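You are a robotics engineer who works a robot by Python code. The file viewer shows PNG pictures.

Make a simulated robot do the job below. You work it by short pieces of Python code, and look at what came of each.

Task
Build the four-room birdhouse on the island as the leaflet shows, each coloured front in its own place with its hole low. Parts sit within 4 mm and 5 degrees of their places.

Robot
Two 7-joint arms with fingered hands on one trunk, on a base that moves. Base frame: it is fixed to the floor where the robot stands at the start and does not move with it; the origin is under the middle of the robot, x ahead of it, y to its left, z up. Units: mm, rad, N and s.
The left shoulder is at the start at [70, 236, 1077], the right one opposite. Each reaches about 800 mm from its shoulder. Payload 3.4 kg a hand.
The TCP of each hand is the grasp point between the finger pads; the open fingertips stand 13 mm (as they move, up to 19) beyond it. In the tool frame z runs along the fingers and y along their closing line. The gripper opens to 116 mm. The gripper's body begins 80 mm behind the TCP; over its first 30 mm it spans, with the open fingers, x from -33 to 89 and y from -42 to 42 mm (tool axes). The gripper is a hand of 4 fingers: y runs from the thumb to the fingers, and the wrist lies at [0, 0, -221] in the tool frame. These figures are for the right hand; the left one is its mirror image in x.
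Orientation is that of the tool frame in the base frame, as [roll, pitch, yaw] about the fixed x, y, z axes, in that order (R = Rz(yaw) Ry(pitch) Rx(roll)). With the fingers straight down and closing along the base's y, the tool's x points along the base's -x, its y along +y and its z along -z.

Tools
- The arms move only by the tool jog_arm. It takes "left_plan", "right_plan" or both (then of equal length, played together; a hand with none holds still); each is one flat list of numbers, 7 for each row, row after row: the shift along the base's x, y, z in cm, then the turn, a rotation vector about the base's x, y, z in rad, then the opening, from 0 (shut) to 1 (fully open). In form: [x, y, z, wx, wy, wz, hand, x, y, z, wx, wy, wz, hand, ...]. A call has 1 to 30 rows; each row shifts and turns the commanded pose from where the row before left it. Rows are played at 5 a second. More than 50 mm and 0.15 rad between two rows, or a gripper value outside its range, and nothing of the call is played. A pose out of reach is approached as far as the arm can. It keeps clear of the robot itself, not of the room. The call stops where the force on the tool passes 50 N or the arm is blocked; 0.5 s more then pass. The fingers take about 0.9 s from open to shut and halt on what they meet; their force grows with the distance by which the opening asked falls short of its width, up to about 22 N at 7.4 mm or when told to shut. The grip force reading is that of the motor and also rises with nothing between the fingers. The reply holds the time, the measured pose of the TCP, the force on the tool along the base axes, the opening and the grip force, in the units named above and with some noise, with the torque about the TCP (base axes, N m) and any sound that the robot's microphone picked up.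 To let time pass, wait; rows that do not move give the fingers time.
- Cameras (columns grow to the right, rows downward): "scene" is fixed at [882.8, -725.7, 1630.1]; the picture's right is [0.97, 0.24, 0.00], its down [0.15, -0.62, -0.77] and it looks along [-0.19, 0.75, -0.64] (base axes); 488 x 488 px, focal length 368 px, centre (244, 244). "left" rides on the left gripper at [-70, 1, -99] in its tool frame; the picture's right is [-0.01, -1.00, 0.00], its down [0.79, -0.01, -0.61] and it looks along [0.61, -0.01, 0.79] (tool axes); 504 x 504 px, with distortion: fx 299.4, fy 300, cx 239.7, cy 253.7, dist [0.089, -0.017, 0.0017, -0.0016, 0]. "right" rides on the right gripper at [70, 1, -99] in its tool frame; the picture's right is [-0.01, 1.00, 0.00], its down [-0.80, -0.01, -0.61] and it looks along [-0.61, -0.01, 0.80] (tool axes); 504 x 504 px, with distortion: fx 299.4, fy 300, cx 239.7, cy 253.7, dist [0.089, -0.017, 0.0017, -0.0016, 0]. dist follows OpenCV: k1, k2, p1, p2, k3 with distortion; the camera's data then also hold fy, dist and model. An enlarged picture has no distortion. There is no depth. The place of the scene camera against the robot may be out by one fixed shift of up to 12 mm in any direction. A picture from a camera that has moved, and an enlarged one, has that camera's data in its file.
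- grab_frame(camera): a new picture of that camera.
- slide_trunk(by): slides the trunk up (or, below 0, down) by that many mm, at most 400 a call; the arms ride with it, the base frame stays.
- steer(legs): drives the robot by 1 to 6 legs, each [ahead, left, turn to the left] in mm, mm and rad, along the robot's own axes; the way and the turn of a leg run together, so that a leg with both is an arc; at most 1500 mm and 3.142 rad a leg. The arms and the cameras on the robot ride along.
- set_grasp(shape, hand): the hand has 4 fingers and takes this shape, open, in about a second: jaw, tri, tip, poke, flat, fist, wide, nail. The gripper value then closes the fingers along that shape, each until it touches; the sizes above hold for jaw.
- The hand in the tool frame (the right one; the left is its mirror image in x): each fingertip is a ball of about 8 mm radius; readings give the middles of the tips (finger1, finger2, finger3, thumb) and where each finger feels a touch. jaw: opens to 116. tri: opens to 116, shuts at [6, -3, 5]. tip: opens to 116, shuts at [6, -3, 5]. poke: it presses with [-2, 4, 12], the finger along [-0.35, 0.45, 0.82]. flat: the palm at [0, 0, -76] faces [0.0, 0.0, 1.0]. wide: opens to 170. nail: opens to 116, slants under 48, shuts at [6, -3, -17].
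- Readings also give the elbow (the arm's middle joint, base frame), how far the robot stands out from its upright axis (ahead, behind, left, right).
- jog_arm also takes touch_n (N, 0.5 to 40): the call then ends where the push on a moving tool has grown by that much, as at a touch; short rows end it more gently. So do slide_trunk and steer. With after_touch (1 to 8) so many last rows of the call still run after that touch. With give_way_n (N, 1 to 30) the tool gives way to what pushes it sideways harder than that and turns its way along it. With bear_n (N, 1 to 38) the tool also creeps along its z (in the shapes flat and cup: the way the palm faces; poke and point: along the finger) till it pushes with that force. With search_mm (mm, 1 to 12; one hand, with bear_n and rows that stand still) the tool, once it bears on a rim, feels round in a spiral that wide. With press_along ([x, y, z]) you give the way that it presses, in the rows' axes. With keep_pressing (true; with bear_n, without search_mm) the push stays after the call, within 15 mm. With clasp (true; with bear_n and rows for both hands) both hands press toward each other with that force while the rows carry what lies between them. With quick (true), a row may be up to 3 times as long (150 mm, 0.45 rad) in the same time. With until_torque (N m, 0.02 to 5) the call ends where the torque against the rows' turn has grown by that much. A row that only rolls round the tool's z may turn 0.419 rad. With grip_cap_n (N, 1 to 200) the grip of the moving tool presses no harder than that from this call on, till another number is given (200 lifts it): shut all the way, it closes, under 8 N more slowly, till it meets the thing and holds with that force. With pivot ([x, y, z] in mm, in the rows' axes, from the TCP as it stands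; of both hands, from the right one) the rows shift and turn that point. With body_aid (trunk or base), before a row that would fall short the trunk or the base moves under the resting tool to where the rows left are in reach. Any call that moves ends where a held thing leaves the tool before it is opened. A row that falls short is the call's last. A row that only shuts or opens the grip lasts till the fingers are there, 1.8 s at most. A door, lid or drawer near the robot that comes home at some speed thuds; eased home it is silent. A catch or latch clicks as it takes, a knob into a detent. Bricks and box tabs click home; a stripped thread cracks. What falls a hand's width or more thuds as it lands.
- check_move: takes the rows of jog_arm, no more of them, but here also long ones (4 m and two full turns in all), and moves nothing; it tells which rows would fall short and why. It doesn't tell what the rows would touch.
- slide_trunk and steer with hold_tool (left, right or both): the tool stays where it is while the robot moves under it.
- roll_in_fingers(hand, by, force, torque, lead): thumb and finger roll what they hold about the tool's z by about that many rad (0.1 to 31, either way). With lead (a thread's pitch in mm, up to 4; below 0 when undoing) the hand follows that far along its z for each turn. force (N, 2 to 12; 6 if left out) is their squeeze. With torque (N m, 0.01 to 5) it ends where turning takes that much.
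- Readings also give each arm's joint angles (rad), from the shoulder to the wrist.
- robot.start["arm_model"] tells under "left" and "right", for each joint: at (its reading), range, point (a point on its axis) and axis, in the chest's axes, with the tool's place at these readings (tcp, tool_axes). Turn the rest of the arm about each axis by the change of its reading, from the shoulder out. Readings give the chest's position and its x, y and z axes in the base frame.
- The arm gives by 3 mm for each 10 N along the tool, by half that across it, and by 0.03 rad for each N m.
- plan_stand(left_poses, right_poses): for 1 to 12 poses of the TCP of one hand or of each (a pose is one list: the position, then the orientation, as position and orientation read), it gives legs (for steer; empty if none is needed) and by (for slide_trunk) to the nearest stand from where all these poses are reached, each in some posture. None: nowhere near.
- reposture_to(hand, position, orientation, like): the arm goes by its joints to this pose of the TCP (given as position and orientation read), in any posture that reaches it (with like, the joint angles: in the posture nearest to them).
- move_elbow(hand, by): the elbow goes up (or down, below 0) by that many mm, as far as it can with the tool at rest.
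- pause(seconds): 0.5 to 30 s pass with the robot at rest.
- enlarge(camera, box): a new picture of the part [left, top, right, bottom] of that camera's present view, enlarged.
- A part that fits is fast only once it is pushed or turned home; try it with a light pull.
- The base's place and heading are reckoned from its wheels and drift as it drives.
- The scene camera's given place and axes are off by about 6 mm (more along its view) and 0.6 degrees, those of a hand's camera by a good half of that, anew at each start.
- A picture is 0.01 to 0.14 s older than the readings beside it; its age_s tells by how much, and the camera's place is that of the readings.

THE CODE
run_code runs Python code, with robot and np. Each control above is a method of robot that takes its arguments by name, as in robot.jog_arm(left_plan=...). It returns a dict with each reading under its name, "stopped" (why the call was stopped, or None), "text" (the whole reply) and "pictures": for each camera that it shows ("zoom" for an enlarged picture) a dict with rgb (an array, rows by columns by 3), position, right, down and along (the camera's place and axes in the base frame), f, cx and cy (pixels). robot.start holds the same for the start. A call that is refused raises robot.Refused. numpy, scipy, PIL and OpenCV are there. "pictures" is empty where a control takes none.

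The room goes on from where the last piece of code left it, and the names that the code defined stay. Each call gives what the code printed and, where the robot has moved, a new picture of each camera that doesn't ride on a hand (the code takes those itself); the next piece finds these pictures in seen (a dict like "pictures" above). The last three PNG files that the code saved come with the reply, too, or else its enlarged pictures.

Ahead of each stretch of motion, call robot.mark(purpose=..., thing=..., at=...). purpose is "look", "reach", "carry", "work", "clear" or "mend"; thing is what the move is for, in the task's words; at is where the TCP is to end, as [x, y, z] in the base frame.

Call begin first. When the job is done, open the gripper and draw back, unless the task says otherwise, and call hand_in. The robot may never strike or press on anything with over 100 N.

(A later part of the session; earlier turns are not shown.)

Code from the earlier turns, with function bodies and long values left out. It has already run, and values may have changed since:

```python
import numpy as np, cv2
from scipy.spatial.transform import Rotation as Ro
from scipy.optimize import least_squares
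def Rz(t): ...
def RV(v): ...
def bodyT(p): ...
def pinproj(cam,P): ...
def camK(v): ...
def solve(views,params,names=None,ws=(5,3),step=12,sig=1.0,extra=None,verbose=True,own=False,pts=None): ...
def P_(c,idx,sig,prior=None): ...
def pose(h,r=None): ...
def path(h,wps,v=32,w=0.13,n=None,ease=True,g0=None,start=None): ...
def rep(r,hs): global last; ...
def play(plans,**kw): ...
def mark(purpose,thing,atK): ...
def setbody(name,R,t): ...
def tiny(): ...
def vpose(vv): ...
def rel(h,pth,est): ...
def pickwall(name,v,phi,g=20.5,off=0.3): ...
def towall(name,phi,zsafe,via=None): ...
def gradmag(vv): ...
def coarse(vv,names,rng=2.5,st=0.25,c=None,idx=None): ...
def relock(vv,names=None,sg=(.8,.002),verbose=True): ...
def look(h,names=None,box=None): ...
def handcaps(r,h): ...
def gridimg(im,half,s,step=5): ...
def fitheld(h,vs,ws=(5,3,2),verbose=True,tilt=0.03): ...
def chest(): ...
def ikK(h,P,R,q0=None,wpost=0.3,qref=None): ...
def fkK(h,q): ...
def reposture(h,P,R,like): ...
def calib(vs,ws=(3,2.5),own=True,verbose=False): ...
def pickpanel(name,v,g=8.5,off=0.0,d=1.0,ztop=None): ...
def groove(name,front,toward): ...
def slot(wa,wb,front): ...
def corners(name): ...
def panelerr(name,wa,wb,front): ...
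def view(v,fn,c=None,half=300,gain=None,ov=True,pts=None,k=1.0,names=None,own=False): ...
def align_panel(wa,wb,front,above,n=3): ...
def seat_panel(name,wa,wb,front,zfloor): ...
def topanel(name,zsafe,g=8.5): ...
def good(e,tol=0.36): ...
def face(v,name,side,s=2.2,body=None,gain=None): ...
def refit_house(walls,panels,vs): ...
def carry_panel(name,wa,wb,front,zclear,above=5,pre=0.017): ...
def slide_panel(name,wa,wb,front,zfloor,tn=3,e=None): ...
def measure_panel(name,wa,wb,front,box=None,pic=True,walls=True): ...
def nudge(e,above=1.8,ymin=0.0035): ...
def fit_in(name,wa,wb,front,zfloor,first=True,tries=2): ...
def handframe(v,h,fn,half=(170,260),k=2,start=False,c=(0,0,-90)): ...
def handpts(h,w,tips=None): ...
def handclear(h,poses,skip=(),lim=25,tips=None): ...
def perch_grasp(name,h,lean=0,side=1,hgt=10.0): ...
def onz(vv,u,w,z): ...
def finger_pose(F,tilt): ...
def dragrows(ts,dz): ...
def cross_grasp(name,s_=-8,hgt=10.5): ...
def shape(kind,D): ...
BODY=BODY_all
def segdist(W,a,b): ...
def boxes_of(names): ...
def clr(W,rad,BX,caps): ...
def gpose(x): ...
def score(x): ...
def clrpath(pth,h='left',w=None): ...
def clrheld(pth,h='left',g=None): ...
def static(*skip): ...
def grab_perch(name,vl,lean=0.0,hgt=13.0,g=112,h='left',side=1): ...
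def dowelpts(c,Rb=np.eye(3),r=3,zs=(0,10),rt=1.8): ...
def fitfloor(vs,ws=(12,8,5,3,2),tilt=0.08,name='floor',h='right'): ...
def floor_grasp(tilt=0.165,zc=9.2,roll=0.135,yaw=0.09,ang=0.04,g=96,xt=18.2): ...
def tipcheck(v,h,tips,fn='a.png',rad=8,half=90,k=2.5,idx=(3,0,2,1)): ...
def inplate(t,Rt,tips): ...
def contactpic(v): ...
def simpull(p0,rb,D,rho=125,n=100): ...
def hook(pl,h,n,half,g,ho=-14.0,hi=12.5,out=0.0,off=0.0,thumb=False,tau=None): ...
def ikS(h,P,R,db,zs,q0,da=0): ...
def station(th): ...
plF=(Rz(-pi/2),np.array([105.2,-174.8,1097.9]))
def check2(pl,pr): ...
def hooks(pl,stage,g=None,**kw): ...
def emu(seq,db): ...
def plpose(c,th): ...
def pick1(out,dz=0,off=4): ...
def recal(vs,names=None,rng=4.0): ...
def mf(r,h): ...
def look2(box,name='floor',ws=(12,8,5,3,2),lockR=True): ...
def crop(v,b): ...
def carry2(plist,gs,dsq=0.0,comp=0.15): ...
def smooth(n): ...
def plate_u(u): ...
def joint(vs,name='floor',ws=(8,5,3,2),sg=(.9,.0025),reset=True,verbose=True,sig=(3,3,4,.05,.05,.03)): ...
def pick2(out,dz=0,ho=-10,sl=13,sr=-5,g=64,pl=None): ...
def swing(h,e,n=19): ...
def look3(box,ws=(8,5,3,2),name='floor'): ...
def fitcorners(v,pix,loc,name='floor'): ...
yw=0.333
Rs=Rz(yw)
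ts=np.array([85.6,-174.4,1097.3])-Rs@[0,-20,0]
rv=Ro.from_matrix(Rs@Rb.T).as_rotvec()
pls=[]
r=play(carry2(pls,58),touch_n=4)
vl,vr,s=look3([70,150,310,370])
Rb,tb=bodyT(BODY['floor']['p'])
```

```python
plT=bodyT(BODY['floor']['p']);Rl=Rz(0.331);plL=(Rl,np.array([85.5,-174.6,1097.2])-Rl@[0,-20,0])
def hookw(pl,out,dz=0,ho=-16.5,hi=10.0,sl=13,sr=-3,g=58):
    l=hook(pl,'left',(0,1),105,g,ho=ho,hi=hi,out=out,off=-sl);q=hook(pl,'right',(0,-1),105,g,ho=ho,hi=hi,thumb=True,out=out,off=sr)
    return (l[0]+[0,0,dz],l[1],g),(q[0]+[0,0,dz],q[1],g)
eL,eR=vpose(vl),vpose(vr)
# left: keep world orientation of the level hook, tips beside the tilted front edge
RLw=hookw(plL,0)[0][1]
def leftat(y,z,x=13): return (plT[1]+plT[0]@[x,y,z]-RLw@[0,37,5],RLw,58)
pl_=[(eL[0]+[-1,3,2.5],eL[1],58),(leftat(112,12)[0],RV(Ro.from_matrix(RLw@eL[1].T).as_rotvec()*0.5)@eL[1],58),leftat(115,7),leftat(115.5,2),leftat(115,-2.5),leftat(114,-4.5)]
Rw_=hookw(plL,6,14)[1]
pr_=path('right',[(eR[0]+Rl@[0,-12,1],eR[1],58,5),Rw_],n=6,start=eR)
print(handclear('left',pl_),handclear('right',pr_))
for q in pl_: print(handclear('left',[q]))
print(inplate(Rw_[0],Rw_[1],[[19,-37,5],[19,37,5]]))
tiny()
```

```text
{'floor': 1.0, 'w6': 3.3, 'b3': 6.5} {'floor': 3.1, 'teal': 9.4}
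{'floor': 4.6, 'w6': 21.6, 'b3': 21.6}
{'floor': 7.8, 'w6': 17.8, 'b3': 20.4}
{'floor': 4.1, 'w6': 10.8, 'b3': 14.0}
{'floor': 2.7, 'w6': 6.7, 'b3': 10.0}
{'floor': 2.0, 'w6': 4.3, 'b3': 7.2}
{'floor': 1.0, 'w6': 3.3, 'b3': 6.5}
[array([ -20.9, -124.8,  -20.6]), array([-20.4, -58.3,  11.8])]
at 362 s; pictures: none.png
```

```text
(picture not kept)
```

```python
push=[(leftat(114,-4.5)[0]-Rl[:,1]*d+Rl[:,0]*d*0.08,RLw,58) for d in (2.5,5,7.2,9,10.4,10.4,10.4)]
mark('mend','mid floor',push[-1][0])
r=play({'left':rel('left',pl_+push,eL),'right':rel('right',pr_,eR)})
for h in ('left','right'): print(h,mf(r,h),r[h+'_fingertips'],r.get(h+'_touch'))
setbody('floor',*plL)
vl,vr,s=look3([70,150,310,370])
view(vl,'a.png',k=0.6);view(vr,'b.png',k=0.6);view(s,'c.png',k=0.7)
```

```text
t 364.6 stopped: None
 left K=[  65.6  -77.1 1109.7] phi=-2.8113 tilt=[-333.2 -113.3] F=[-0.6  1.9  0.4] T=[-0.    0.02 -0.03] w=58.7 g=0.1 q=[ 1.34  1.47 -1.73  2.3   1.45 -0.97  2.69]
 right K=[ 103.5 -235.7 1114.3] phi=-2.8103 tilt=[342.2 115.7] F=[ 0.4  0.8 -1. ] T=[-0.01  0.03  0.03] w=58.1 g=0.0 q=[ 1.5   0.31 -1.81  1.69  1.67 -1.   -0.58]
   ["left joints allow a turn about the tool's z of: [5.585, -0.175]", "right joints allow a turn about the tool's z of: [3.665, -2.443]", 'left_mean force=[-0.59, 1.7, 0.24]', 'left_touch=[[-18.4, 31.0, 7.4], [18.8, 32.0, 6.9], None, None]', 'right_mean force=[0.05, 0.09, -0.24]']
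left [-0.8  1.6  0.2] [[-18.7, 38.4, 4.9], [19.0, 37.4, 4.4], [18.9, -38.2, 4.9], [-18.9, -36.6, 4.5]] [[-18.4, 31.0, 7.4], [18.8, 32.0, 6.9], None, None]
right [ 0.   0.1 -0.2] [[18.2, 37.0, 4.8], [-19.0, 36.8, 4.0], [-18.7, -36.5, 5.1], [19.3, -36.7, 4.6]] None
scene only [  78.48 -157.05 1098.95    2.67   10.12  321.44]
  left n 52 med 0.23 in1px 0.92
  right n 83 med 0.17 in1px 0.96
  scene n 1308 med 0.26 in1px 0.89
floor [  78.5  -157.15 1099.16    2.63    9.19  320.7 ] +- [0.23 0.38 0.29 2.35 1.99 2.49] [array([-1.3, -0.5, -0.1,  0.7,  0.6, -2.3]), array([ 0.2,  0.1,  0.4, -0.3, -0.6,  1.1])]
   left [array([ 31.7, 115.6,  -8.9]), array([ -6. , 114.3,  -8.3]), array([-5.1, 43.5, 18.2]), array([32.7, 45.6, 18.2])] vis-read [ 0.   1.2 -1. ]
   right [array([-20.6, -46. ,  22.6]), array([ 16.5, -46.1,  23.6]), array([  17.2, -114.2,   -3.5]), array([ -20.8, -115. ,   -3.4])] vis-read [-0.9 -0.1 -1.5]
at 365 s; pictures: scene, a.png, b.png, c.png
```

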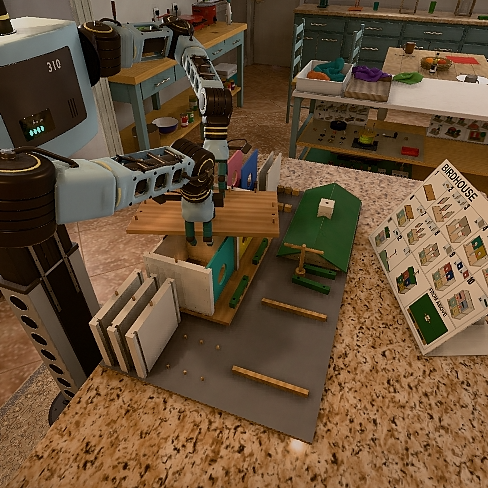

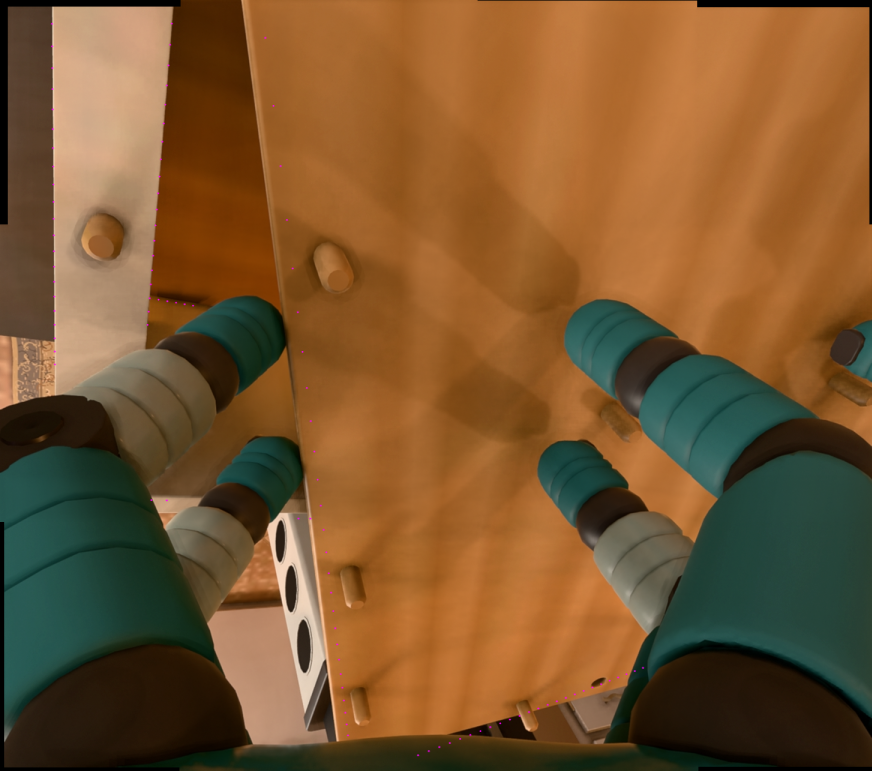

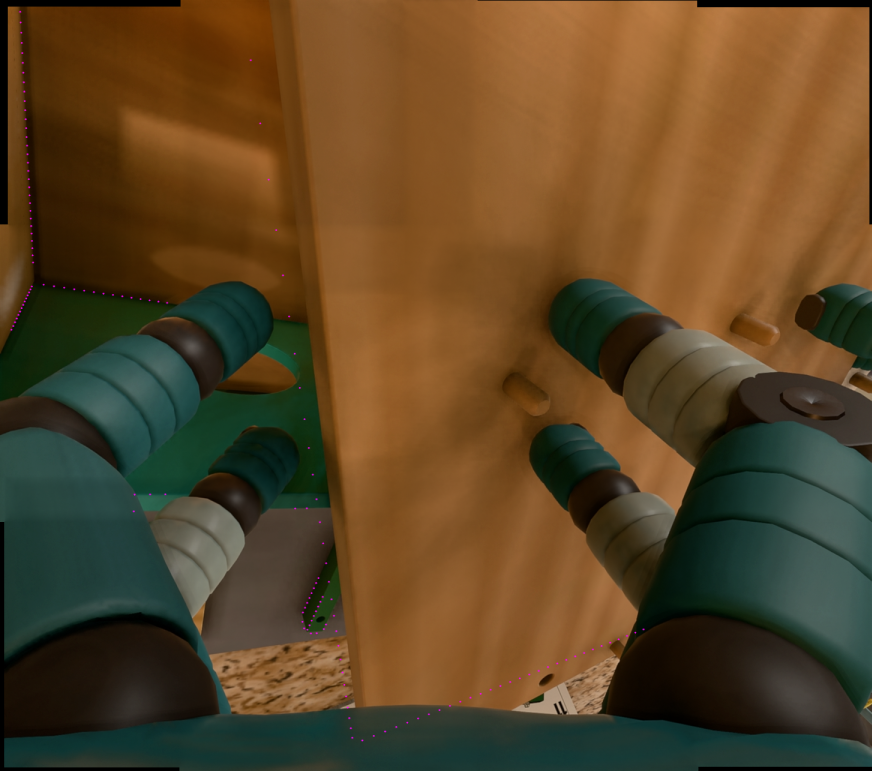

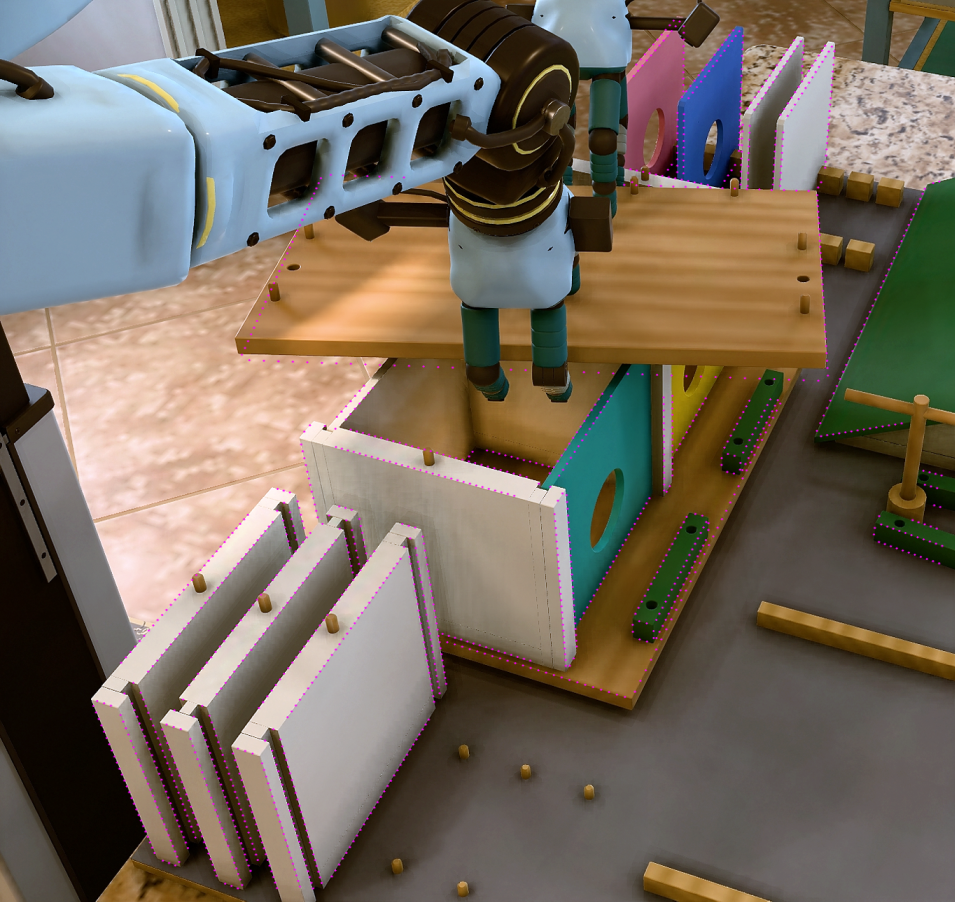

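```python
setbody('floor',plT[0],plT[1]+[2,-5,0])
fitcorners(s,np.array([(235,339),(236,353),(826,351),(826,366),(818,190),(803,279),(293,267)])/0.7,[(-175,-105,0),(-175,-105,-12),(175,-105,0),(175,-105,-12),(175,105,0),(163,-20,0),(-163,-20,0)])
for vv in (vl,vr): vv['n'][:]=0;relock(vv,names=static('floor'))
joint([vl,vr,s],reset=False,ws=(14,8,5,3,2))
for h,v in (('left',vl),('right',vr)): print('  ',h,inplate(*vpose(v),last[h+'_fingertips']),inplate(*vpose(v),[q for q in (last.get(h+'_touch') or []) if q]))
Rb,tb=bodyT(BODY['floor']['p']);hb=tb+Rb@[0,-20,-12];print('hole bottom',hb,'dowel in plate',Rb.T@([85.4,-174.7,1096]-hb))
view(vl,'a.png',k=0.6);view(vr,'b.png',k=0.6);view(s,'c.png',k=0.7)
```

```text
[  76.63 -155.21 1106.2   -86.25  -46.77  308.11] [-2.2 -2.5  1.7  1.9  0.7 -0.9 -0.8  2.4 -0.8  0.3  0.4 -1.9  1.   0.7 -0.1 -0.4  0.3 -0.1 -0.  -0.2]
  left n 44 med 0.31 in1px 0.98
  right n 80 med 0.2 in1px 0.95
  left n 89 med 0.27 in1px 0.97
  right n 124 med 0.19 in1px 0.93
  scene n 1378 med 0.27 in1px 0.9
floor [  76.61 -154.62 1105.17  -80.64  -41.92  311.8 ] +- [0.18 0.16 0.18 1.43 1.34 1.14] [array([-1.7,  0.7,  0.5,  0.1,  0.7, -0.5]), array([-0.4,  0.1,  0.5, -0.3,  1. ,  1.7])]
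   left [array([ 30.2, 114.2,  -4.7]), array([ -7.5, 112.6,  -3.4]), array([-5.5, 39.6, 16.3]), array([32.2, 42.1, 15.7])] [array([ 30. , 106.4,  -5.1]), array([ -7.2, 106.7,  -4.3])]
   right [array([-18.8, -51. ,  12.2]), array([ 18.4, -50.7,  12.3]), array([  19. , -115.9,  -21.2]), array([ -18.9, -117.1,  -20.4])] []
hole bottom [  83.21 -174.55 1095.01] dowel in plate [ 2.06 -0.9   0.88]
at 365 s; pictures: a.png, b.png, c.png
```

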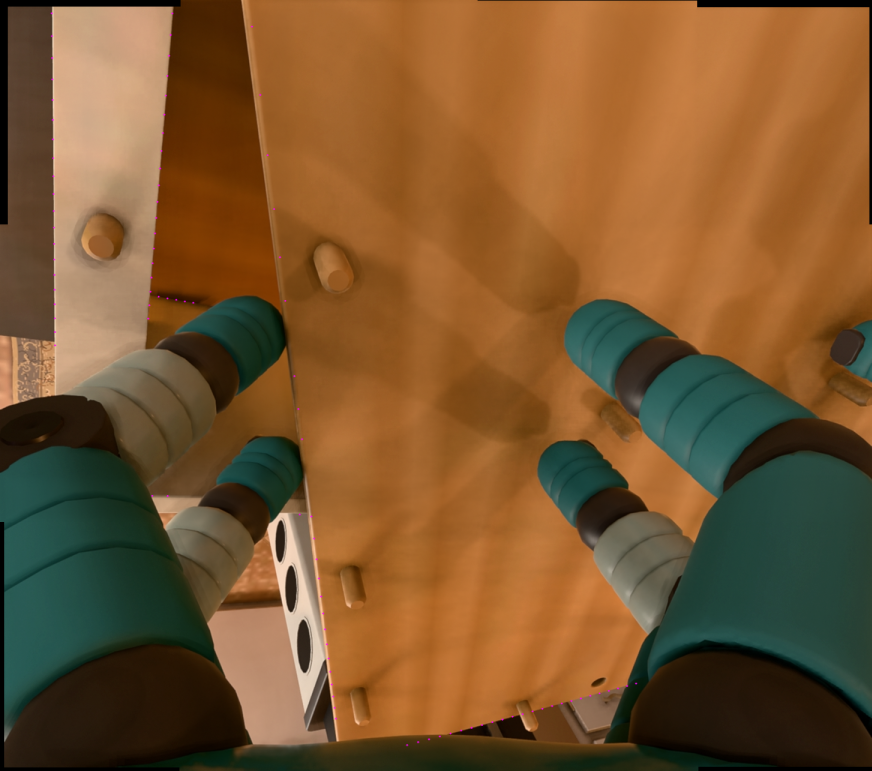

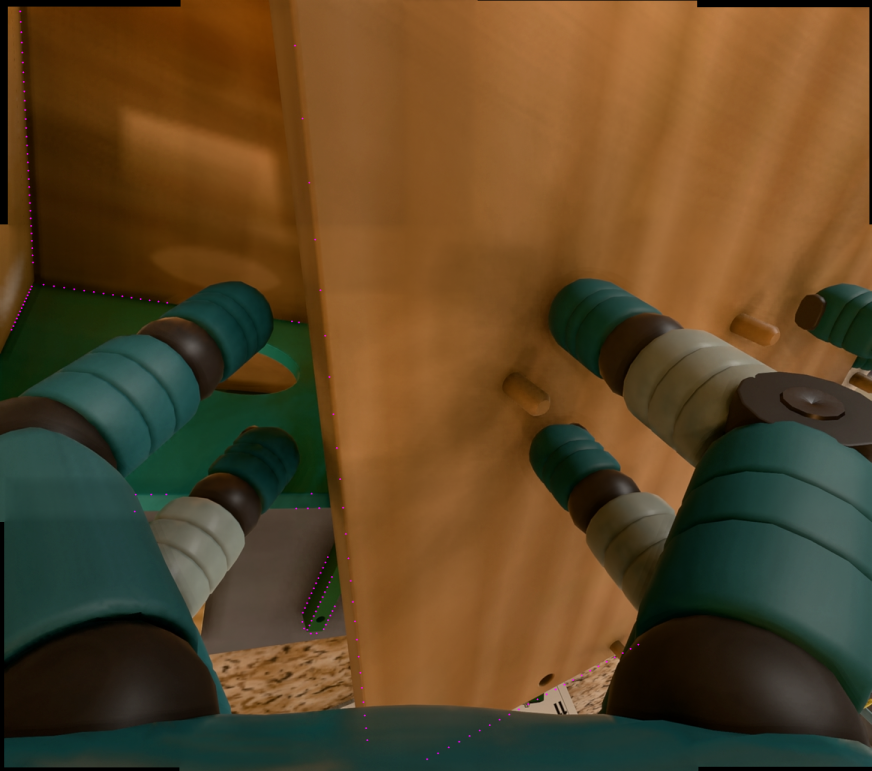

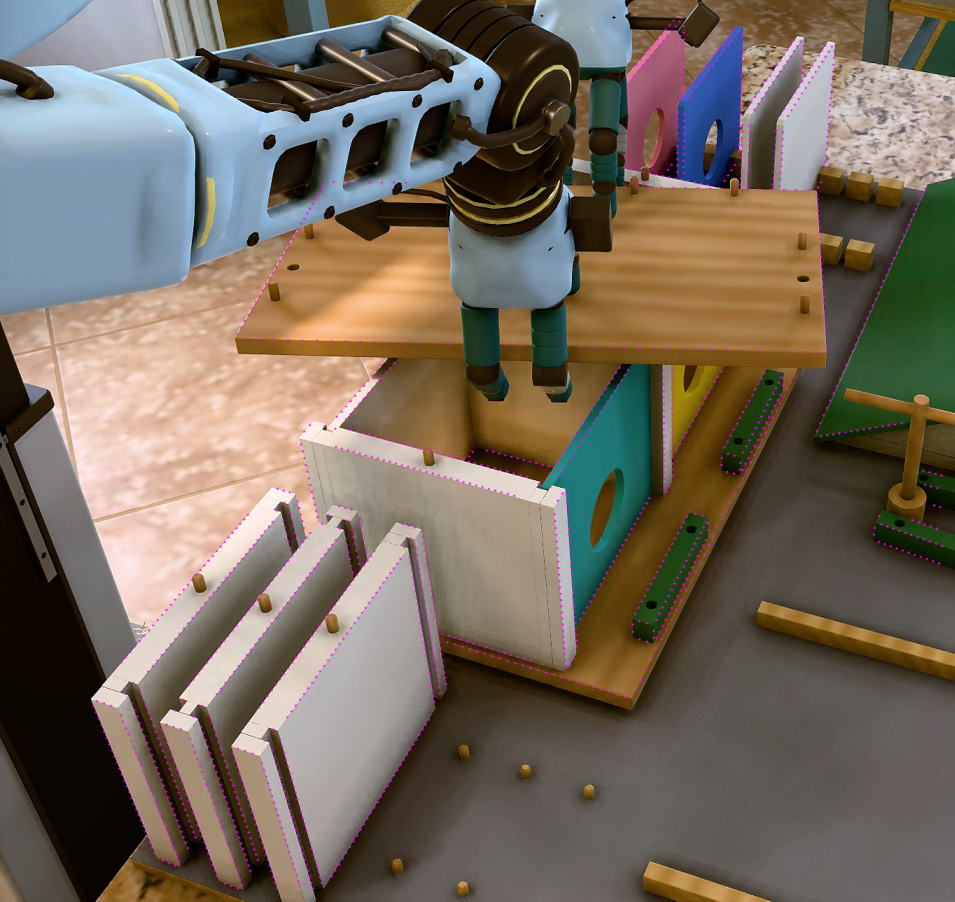

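```python
Rb,tb=bodyT(BODY['floor']['p']);ey=Rz(BODY['floor']['p'][5])[:,1]
pL,RL=pose('left');pR,RR=pose('right')
ds=(2,4.5,7,9.5,10.5,10.5)
mark('mend','mid floor',pL-ey*10.5)
r=play({'left':[(pL-ey*d+[0,0,-0.6*d/10],RL,58) for d in ds],'right':[(pR-ey*min(7,d+1)+[0,0,min(4.5,d)],RR,58) for d in ds]},touch_n=3)
for h in ('left','right'): print(h,mf(r,h),r[h+'_fingertips'],r.get(h+'_touch'))
setbody('floor',Rb,tb+(pose('left')[0]-pL)*[1,1,0])
vl,vr,s=look3([70,150,310,370])
Rb,tb=bodyT(BODY['floor']['p']);hb=tb+Rb@[0,-20,-12];print('hole bottom',hb)
view(vl,'a.png',k=0.6);view(vr,'b.png',k=0.6);view(s,'c.png',k=0.7)
```

```text
t 366.1 stopped: stopped in row 5 (left hand): the force on the tool changed by as much as was asked; the commanded pose now lies on the row's line, as far along as the tool got
 left K=[  66.6  -82.6 1109.7] phi=-2.8093 tilt=[-332.9 -113.9] F=[-1.1  2.5 -0.4] T=[0.03 0.01 0.  ] w=58.7 g=0.0 q=[ 1.33  1.45 -1.72  2.3   1.44 -0.97  2.72]
 right K=[ 104.  -242.  1118.6] phi=-2.8103 tilt=[342.2 115.7] F=[-0.5  0.6 -0.3] T=[-0.01  0.02 -0.01] w=58.1 g=0.0 q=[ 1.51  0.33 -1.8   1.7   1.68 -1.01 -0.58]
   ["left joints allow a turn about the tool's z of: [5.585, -0.175]", "right joints allow a turn about the tool's z of: [3.665, -2.269]", 'left_touch=[[-19.1, 32.4, 7.1], [19.0, 31.9, 7.3], None, None]']
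left [-1.1  2.5 -0.4] [[-18.7, 38.4, 4.9], [19.5, 37.9, 3.8], [18.9, -38.2, 4.9], [-18.9, -36.6, 4.5]] [[-19.1, 32.4, 7.1], [19.0, 31.9, 7.3], None, None]
right [-0.5  0.6 -0.3] [[18.2, 37.0, 4.8], [-19.0, 36.8, 4.0], [-18.7, -36.5, 5.1], [19.3, -36.7, 4.6]] None
scene only [  78.52 -159.59 1104.57  -69.17  -38.03  316.29]
  left n 102 med 0.39 in1px 0.85
  right n 106 med 0.47 in1px 0.83
  scene n 1224 med 0.26 in1px 0.9
floor [  78.81 -160.12 1103.72  -59.45  -34.78  319.85] +- [0.2  0.19 0.31 3.26 1.96 1.55] [array([-2.6, -0.7, -0.3, -0.3,  1.6, -1.9]), array([ 0.1,  0.1,  1.5,  3.9, -4.5, -3.5])]
   left [array([ 31. , 113.5,  -5.1]), array([ -7.2, 112.6,  -3.3]), array([-4.9, 39.5, 17.5]), array([32.8, 41.8, 16.8])] vis-read [-0.   1.  -0.1]
   right [array([-20.4, -50.2,  19.3]), array([ 16.8, -50.2,  19.3]), array([  17. , -116.3,  -12.3]), array([ -20.9, -117.3,  -11.4])] vis-read [-0.4  0.8 -1.3]
hole bottom [  85.49 -179.78 1093.09]
at 366 s; pictures: scene, a.png, b.png, c.png
```

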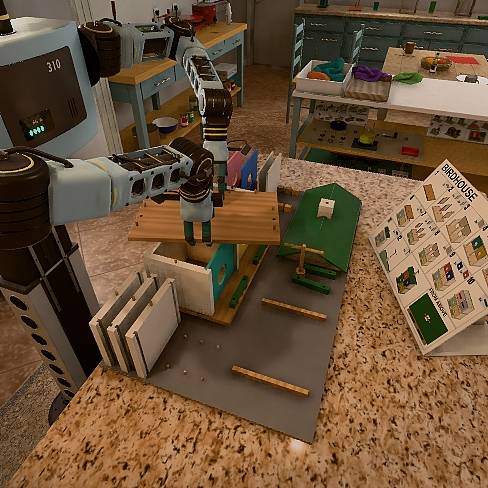

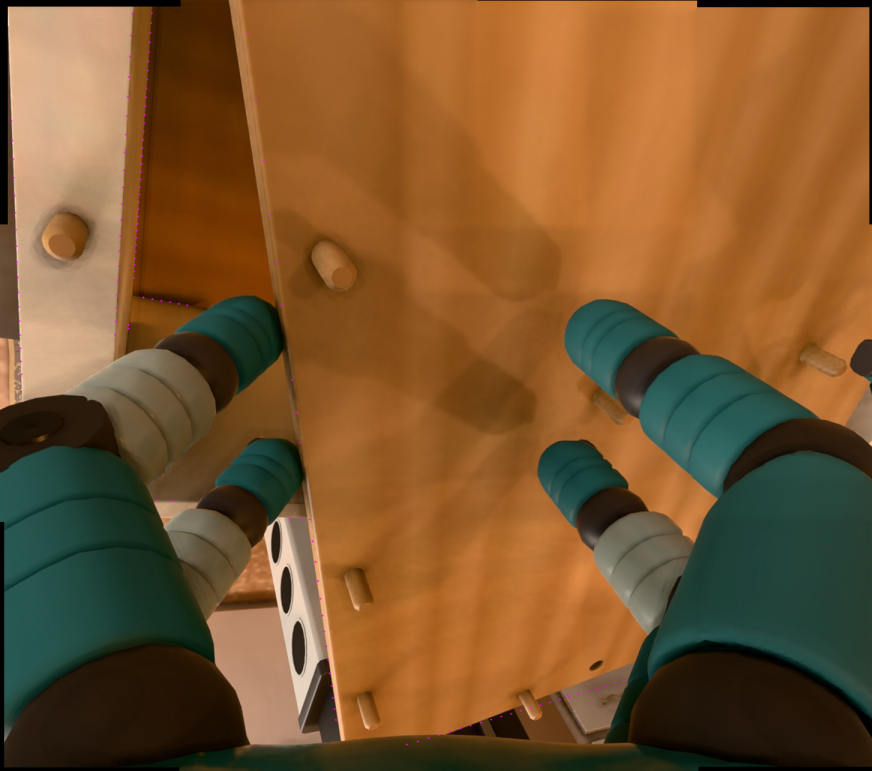

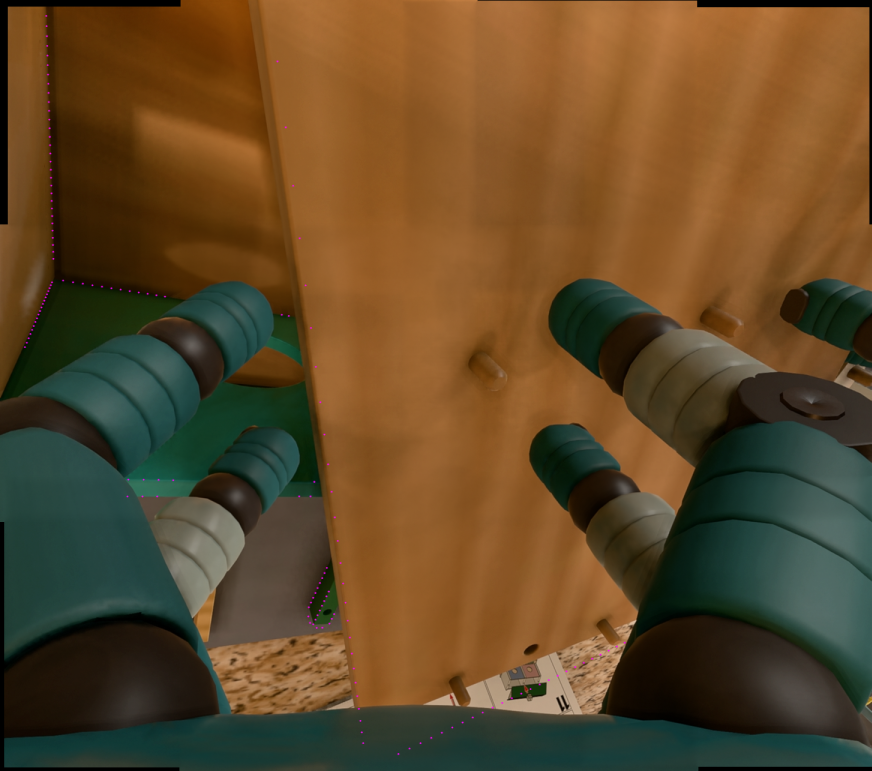

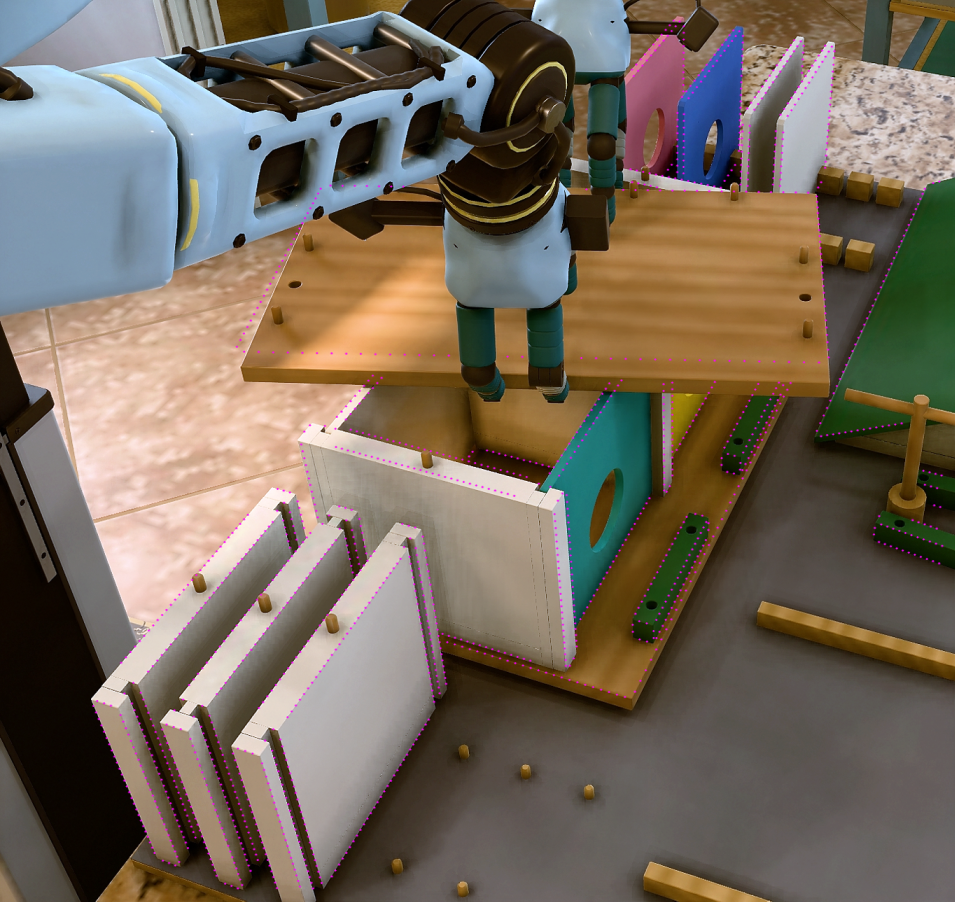

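```python
pL,RL=pose('left')
r=play({'left':[(pL+ey*d,RL,58) for d in (2,4.5,7,8,8)]})
print(mf(r,'left'),r.get('left_touch'))
setbody('floor',Rz(0.318),np.array([85.5,-174.6,1097.2])-Rz(0.318)@[0,-20,0])
vl,vr,s=look3([70,150,310,370])
for n,vs in (('w4',[s,vr]),('w6',[s,vl]),('w5',[s])):
    b=BODY[n]['p'];solve(vs,P_(b,range(6),[1,1.5,.5,.01,.005,.01]),names=[n],ws=(6,4,3,2),step=7,verbose=False);print('  ',n,np.array(b)*[1,1,1,1e3,1e3,1e3])
Rb,tb=bodyT(BODY['floor']['p']);hb=tb+Rb@[0,-20,-12];print('hole bottom',hb)
view(vl,'a.png',k=0.6);view(vr,'b.png',k=0.6);view(s,'c.png',k=0.8)
```

```text
t 367.5 stopped: None
 left K=[  63.7  -75.7 1109.4] phi=-2.8113 tilt=[-334.9 -113.9] F=[ 1.   0.5 -0.2] T=[ 0.02 -0.01  0.  ] w=57.1 g=0.0 q=[ 1.33  1.48 -1.72  2.3   1.45 -0.97  2.69]
   ["left joints allow a turn about the tool's z of: [5.585, -0.175]"]
[ 1.   0.5 -0.2] None
scene only [  79.53 -155.48 1096.51    3.58    0.76  326.35]
  left n 92 med 0.35 in1px 0.95
  right n 148 med 0.2 in1px 0.97
  scene n 1355 med 0.27 in1px 0.9
floor [  79.64 -155.65 1096.67    3.41    1.82  327.92] +- [0.17 0.15 0.17 1.4  1.32 1.11] [array([-0.8,  1. ,  0.8,  0.5,  0.5, -0.3]), array([-1.3,  0.5,  0.7,  1.2, -0.3,  2.2])]
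   left [array([ 28.5, 112.7,  -6.2]), array([ -8.6, 113.2,  -5.6]), array([-8.6, 43.4, 20.6]), array([29.1, 45.3, 20.4])] vis-read [-0.6 -0.1 -0.9]
   right [array([-23.1, -53.9,  30.6]), array([ 14.1, -54.2,  31.3]), array([  14.1, -122.2,    3.9]), array([ -23.9, -122.7,    4.3])] vis-read [ 0.1 -0.4 -0.6]
   w4 [   85.31  -337.66  1085.06     1.6      1.96 -3137.07]
   w6 [  84.81  -11.17 1085.99    1.21    1.18    0.17]
   w5 [  85.37 -174.86 1085.76    2.77    1.69 3147.56]
hole bottom [  86.06 -174.54 1084.59]
at 368 s; pictures: scene, a.png, b.png, c.png
```

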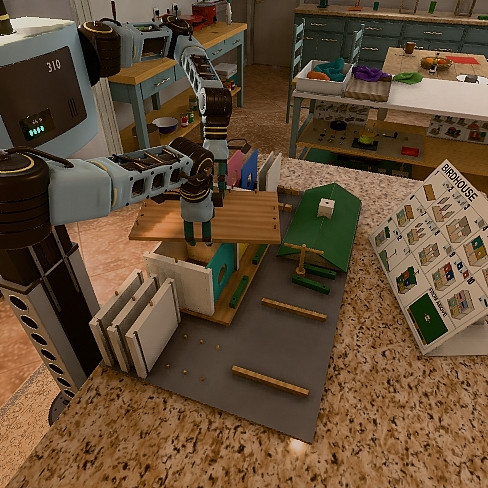

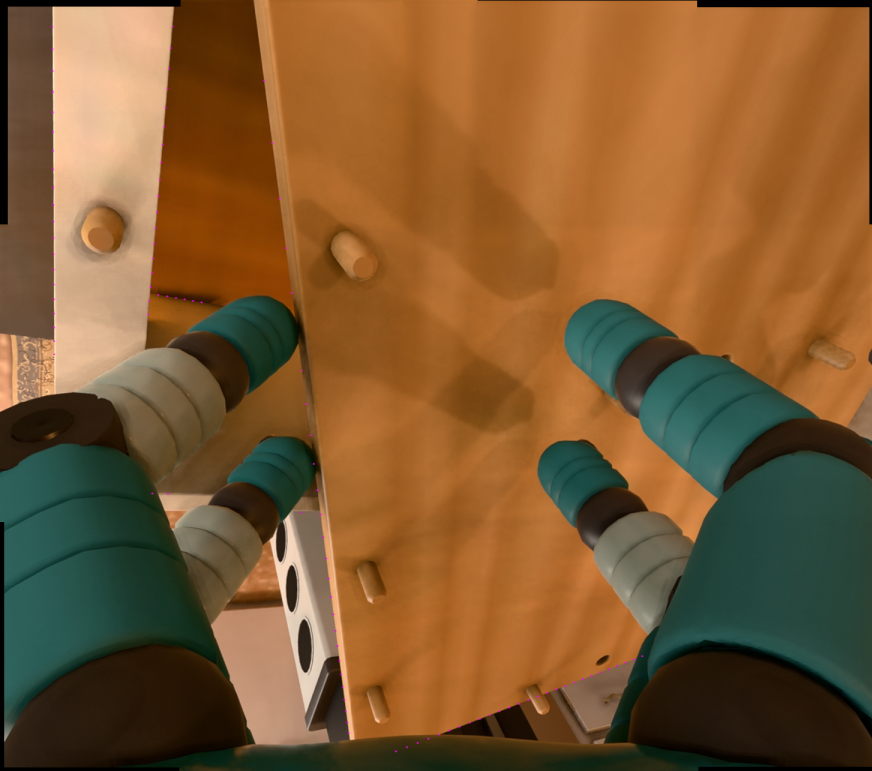

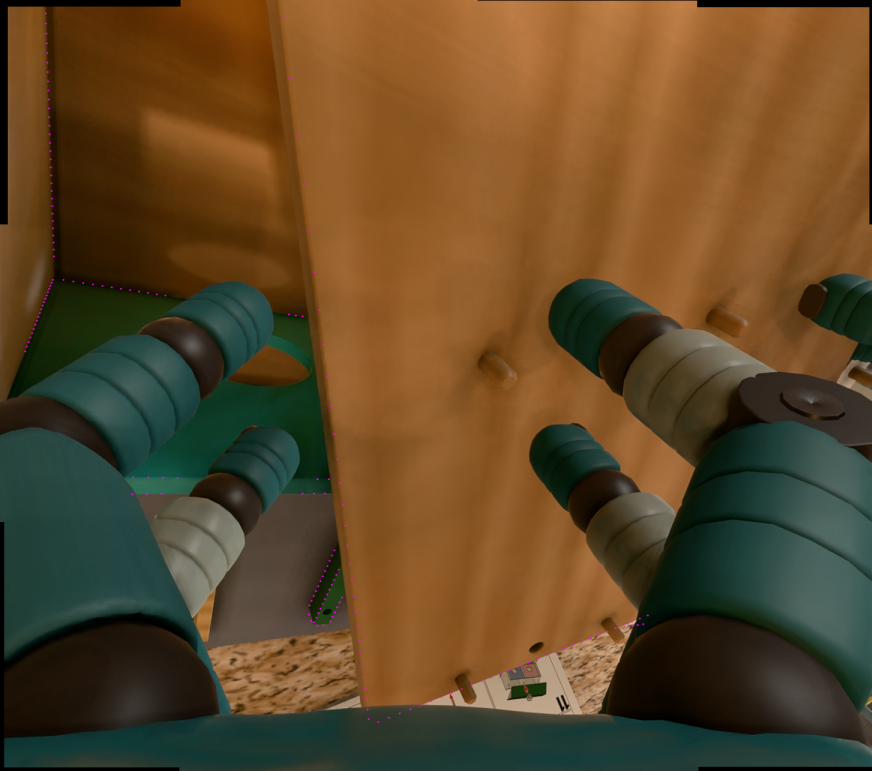

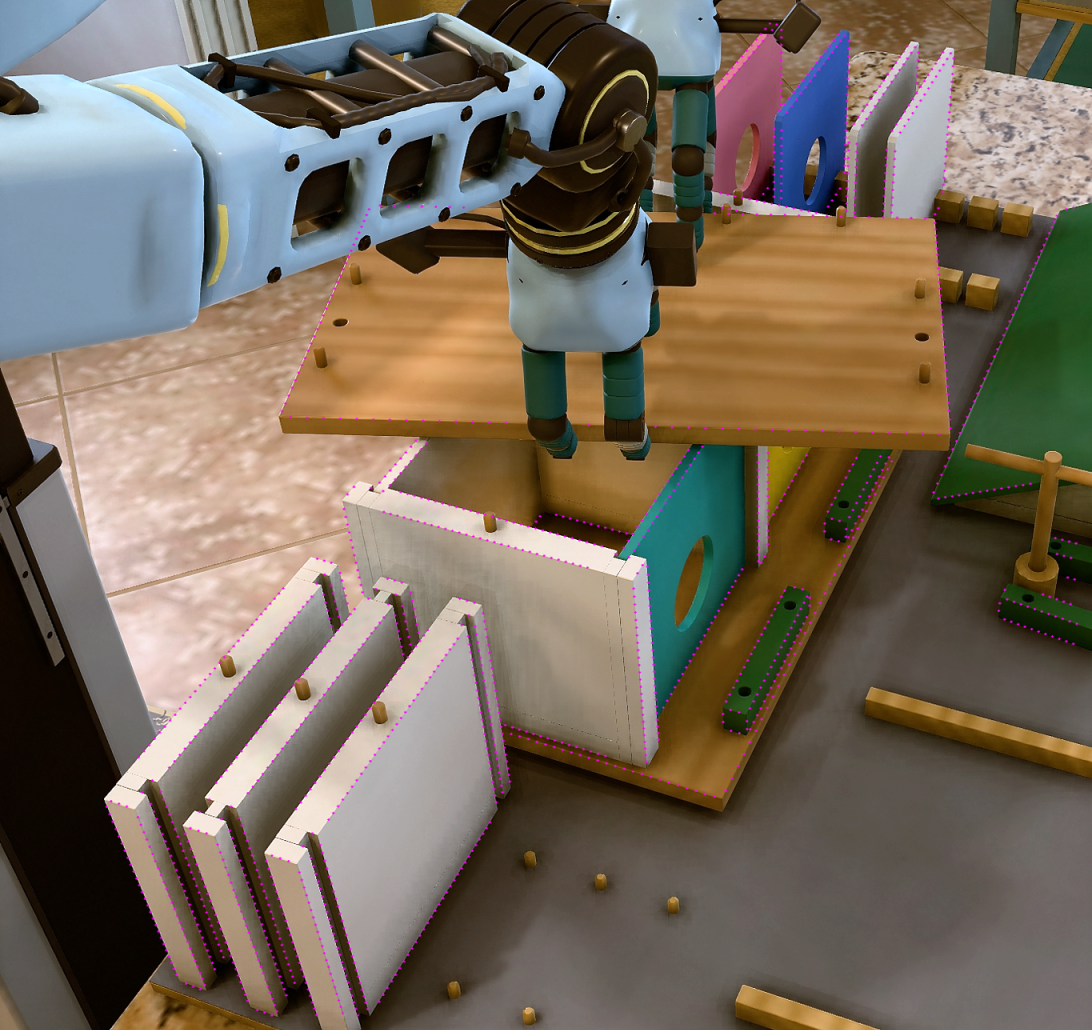

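```python
BODY['floor']['p'][2]=1096.9
plL=bodyT(BODY['floor']['p']);eL,eR=vpose(vl),vpose(vr)
def hk(o,dz): return hookw(plL,o,dz,ho=-16,hi=10.5,sl=11.5,sr=-3)
sl_=[hk(o,dz)[0] for o,dz in ((2.3,9),(2.3,7),(2.2,4.5),(1.6,2),(0.6,0.4),(0,0.2))]
sr_=[hk(o,dz)[1] for o,dz in ((8,17),(5.5,12),(3.5,7),(2,2.5),(0.6,0.4),(0,0.2))]
print(handclear('left',sl_),handclear('right',sr_))
mark('mend','mid floor',sr_[-1][0])
r=play({'left':rel('left',sl_,eL),'right':rel('right',sr_,eR)},touch_n=3)
vl=look('left');vr=look('right')
for h,v in (('left',vl),('right',vr)):
    print(h,inplate(*vpose(v),r[h+'_fingertips']),r.get(h+'_touch'))
view(vl,'a.png',k=0.6);view(vr,'b.png',k=0.6)
```

```text
{'floor': -0.0, 'w6': 2.6, 'b3': 6.5} {'floor': -0.0, 'w5': 15.3, 'teal': 9.3}
t 369.1 stopped: None
 left K=[  65.6  -76.7 1100.3] phi=-2.8113 tilt=[-334.9 -113.9] F=[0.  0.  0.4] T=[ 0.02 -0.02 -0.02] w=57.7 g=0.1 q=[ 1.31  1.46 -1.73  2.28  1.43 -0.95  2.69]
 right K=[ 102.4 -231.2 1099. ] phi=-2.8103 tilt=[341.6 117.5] F=[ 0.2 -0.4  0.4] T=[-0.01 -0.03 -0.02] w=58.1 g=0.1 q=[ 1.47  0.28 -1.82  1.65  1.65 -0.98 -0.58]
   ["left joints allow a turn about the tool's z of: [5.585, -0.175]", "right joints allow a turn about the tool's z of: [3.665, -2.269]"]
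  left n 120 med 0.33 in1px 0.78
  visual pose [  65.78  -76.4  1099.27] vs reading [ 0.2   0.28 -1.03] [4.21 2.72 2.21]
  right n 57 med 0.44 in1px 0.82
  visual pose [ 102.39 -229.76 1098.8 ] vs reading [ 0.01  1.39 -0.2 ] [-2.59  0.68  0.53]
left [array([ 30.1, 112.4, -14.7]), array([ -6. , 111.9, -14.9]), array([-6.3, 41.9, 11. ]), array([31.5, 43.7, 10.7])] None
right [array([-20.7, -41.3,  10.9]), array([ 16.5, -41.6,  11.5]), array([  16.5, -109.7,  -15.6]), array([ -21.5, -110.2,  -15.1])] None
at 369 s; pictures: scene, a.png, b.png
```

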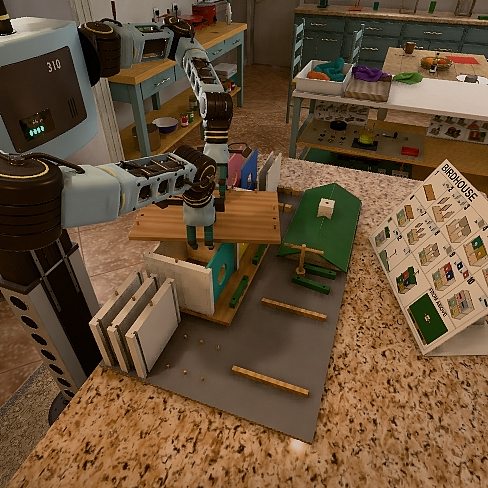

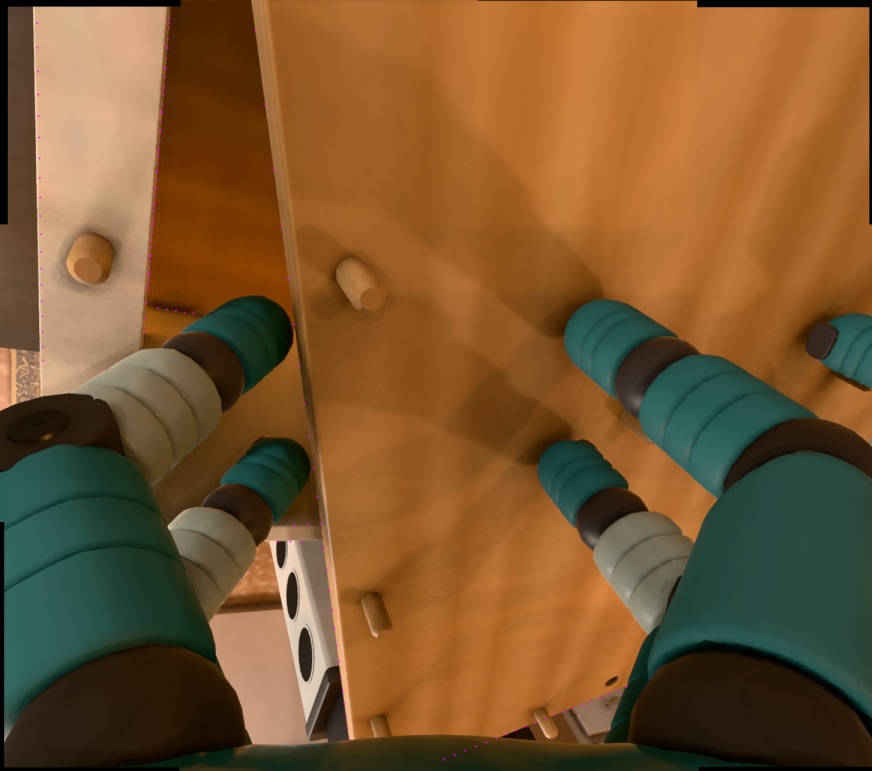

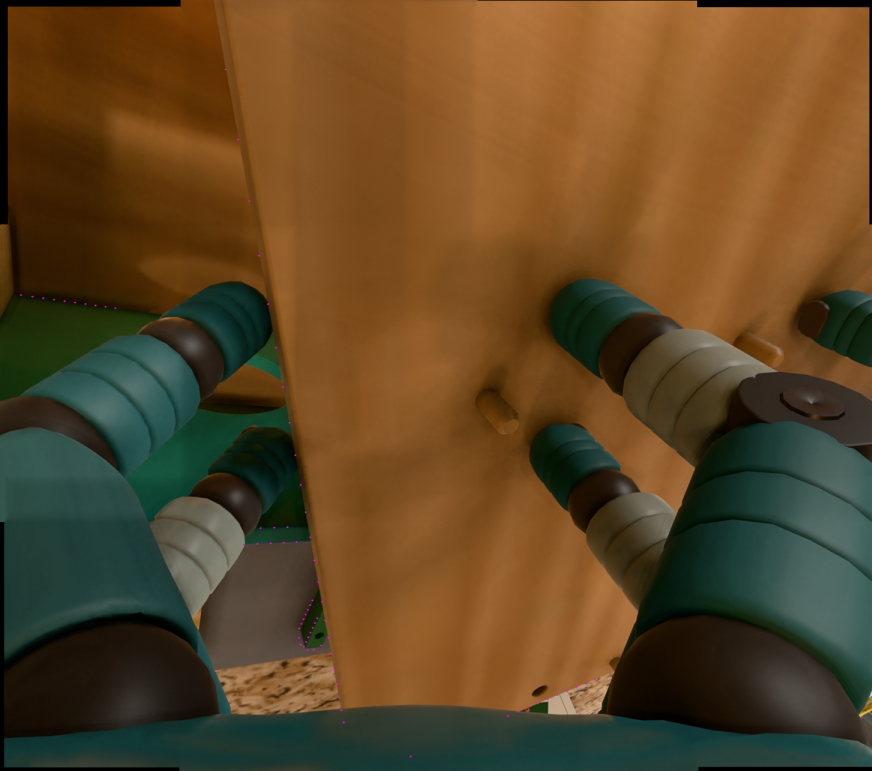

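```python
pL,RL=pose('left');pR,RR=pose('right');ey=plL[0][:,1]
mark('carry','mid floor',hookw(plF,0)[1][0])
seq=[(0.35,-0.9),(0.7,-0.9),(1,-0.9),(1,1),(1,4),(1,7),(1,7),(1,7),(1,7)]
r=play({'left':[(pL-ey*5.3*f+[0,0,z],RL,58) for f,z in seq],'right':[(pR+ey*4.2*f+[0,0,z+0.3],RR,58) for f,z in seq]})
for h in ('left','right'): print(h,mf(r,h),r[h+'_fingertips'],r.get(h+'_touch'))
BODY['floor']['p'][2]+=7.5
vl,vr,s=look3([70,150,310,370])
view(vl,'a.png',k=0.6);view(vr,'b.png',k=0.6);view(s,'c.png',k=0.7)
```

```text
t 371.5 stopped: None
 left K=[  68.   -80.6 1106.3] phi=-2.8163 tilt=[-344.1 -113.1] F=[-1.4  3.8 -2.2] T=[ 0.03 -0.01  0.  ] w=58.4 g=0.0 q=[ 1.32  1.45 -1.71  2.29  1.44 -0.96  2.69]
 right K=[ 101.1 -227.9 1106.3] phi=-2.8103 tilt=[340.4 115.1] F=[ 1.6 -3.7 -1.5] T=[ 0.05  0.02 -0.04] w=58.4 g=0.1 q=[ 1.48  0.28 -1.81  1.66  1.65 -1.   -0.56]
   ["left joints allow a turn about the tool's z of: [5.585, -0.175]", "right joints allow a turn about the tool's z of: [4.189, -2.443]", 'left_mean force=[-0.32, 3.46, -1.7]', 'left_touch=[[-17.6, 31.9, -1.2], [18.8, 31.9, 0.7], None, None]', 'right_mean force=[0.64, -3.38, -1.76]', 'right_touch=[None, None, [-18.6, -32.1, -0.6], [18.3, -31.9, 0.5]]']
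left [-0.7  3.4 -1.7] [[-19.4, 37.3, 4.2], [18.9, 38.3, 4.0], [18.9, -38.2, 4.9], [-18.9, -36.6, 4.5]] [[-17.6, 31.9, -1.2], [18.8, 31.9, 0.7], None, None]
right [ 1.  -3.3 -1.8] [[18.2, 37.0, 4.8], [-19.0, 36.8, 4.0], [-18.6, -37.3, 4.0], [18.2, -38.2, 5.2]] [None, None, [-18.6, -32.1, -0.6], [18.3, -31.9, 0.5]]
scene only [  79.62 -155.75 1104.83    8.62  -29.81  322.34]
  left n 115 med 0.15 in1px 0.99
  right n 48 med 0.3 in1px 0.83
  scene n 1365 med 0.21 in1px 0.97
floor [  79.69 -155.77 1104.91    8.49  -27.33  324.5 ] +- [0.16 0.16 0.17 1.47 1.24 1.09] [array([-0.5, -0.9, -0.4,  2.2,  1.4,  0.9]), array([ 1.4, -0.1,  0.1,  1.9, -1.3,  1. ])]
   left [array([ 32. , 108.3, -17. ]), array([ -6.3, 109.3, -16. ]), array([-5.5, 37.7, 10.8]), array([32.3, 39.3,  9.5])] vis-read [ 0.2  0.2 -0.1]
   right [array([-20.3, -37.8,  10.5]), array([ 16.9, -38. ,  10.1]), array([  16.1, -107.2,  -16.5]), array([ -20.7, -107.8,  -16.8])] vis-read [ 0.   1.3 -0.2]
at 372 s; pictures: scene, a.png, b.png, c.png
```

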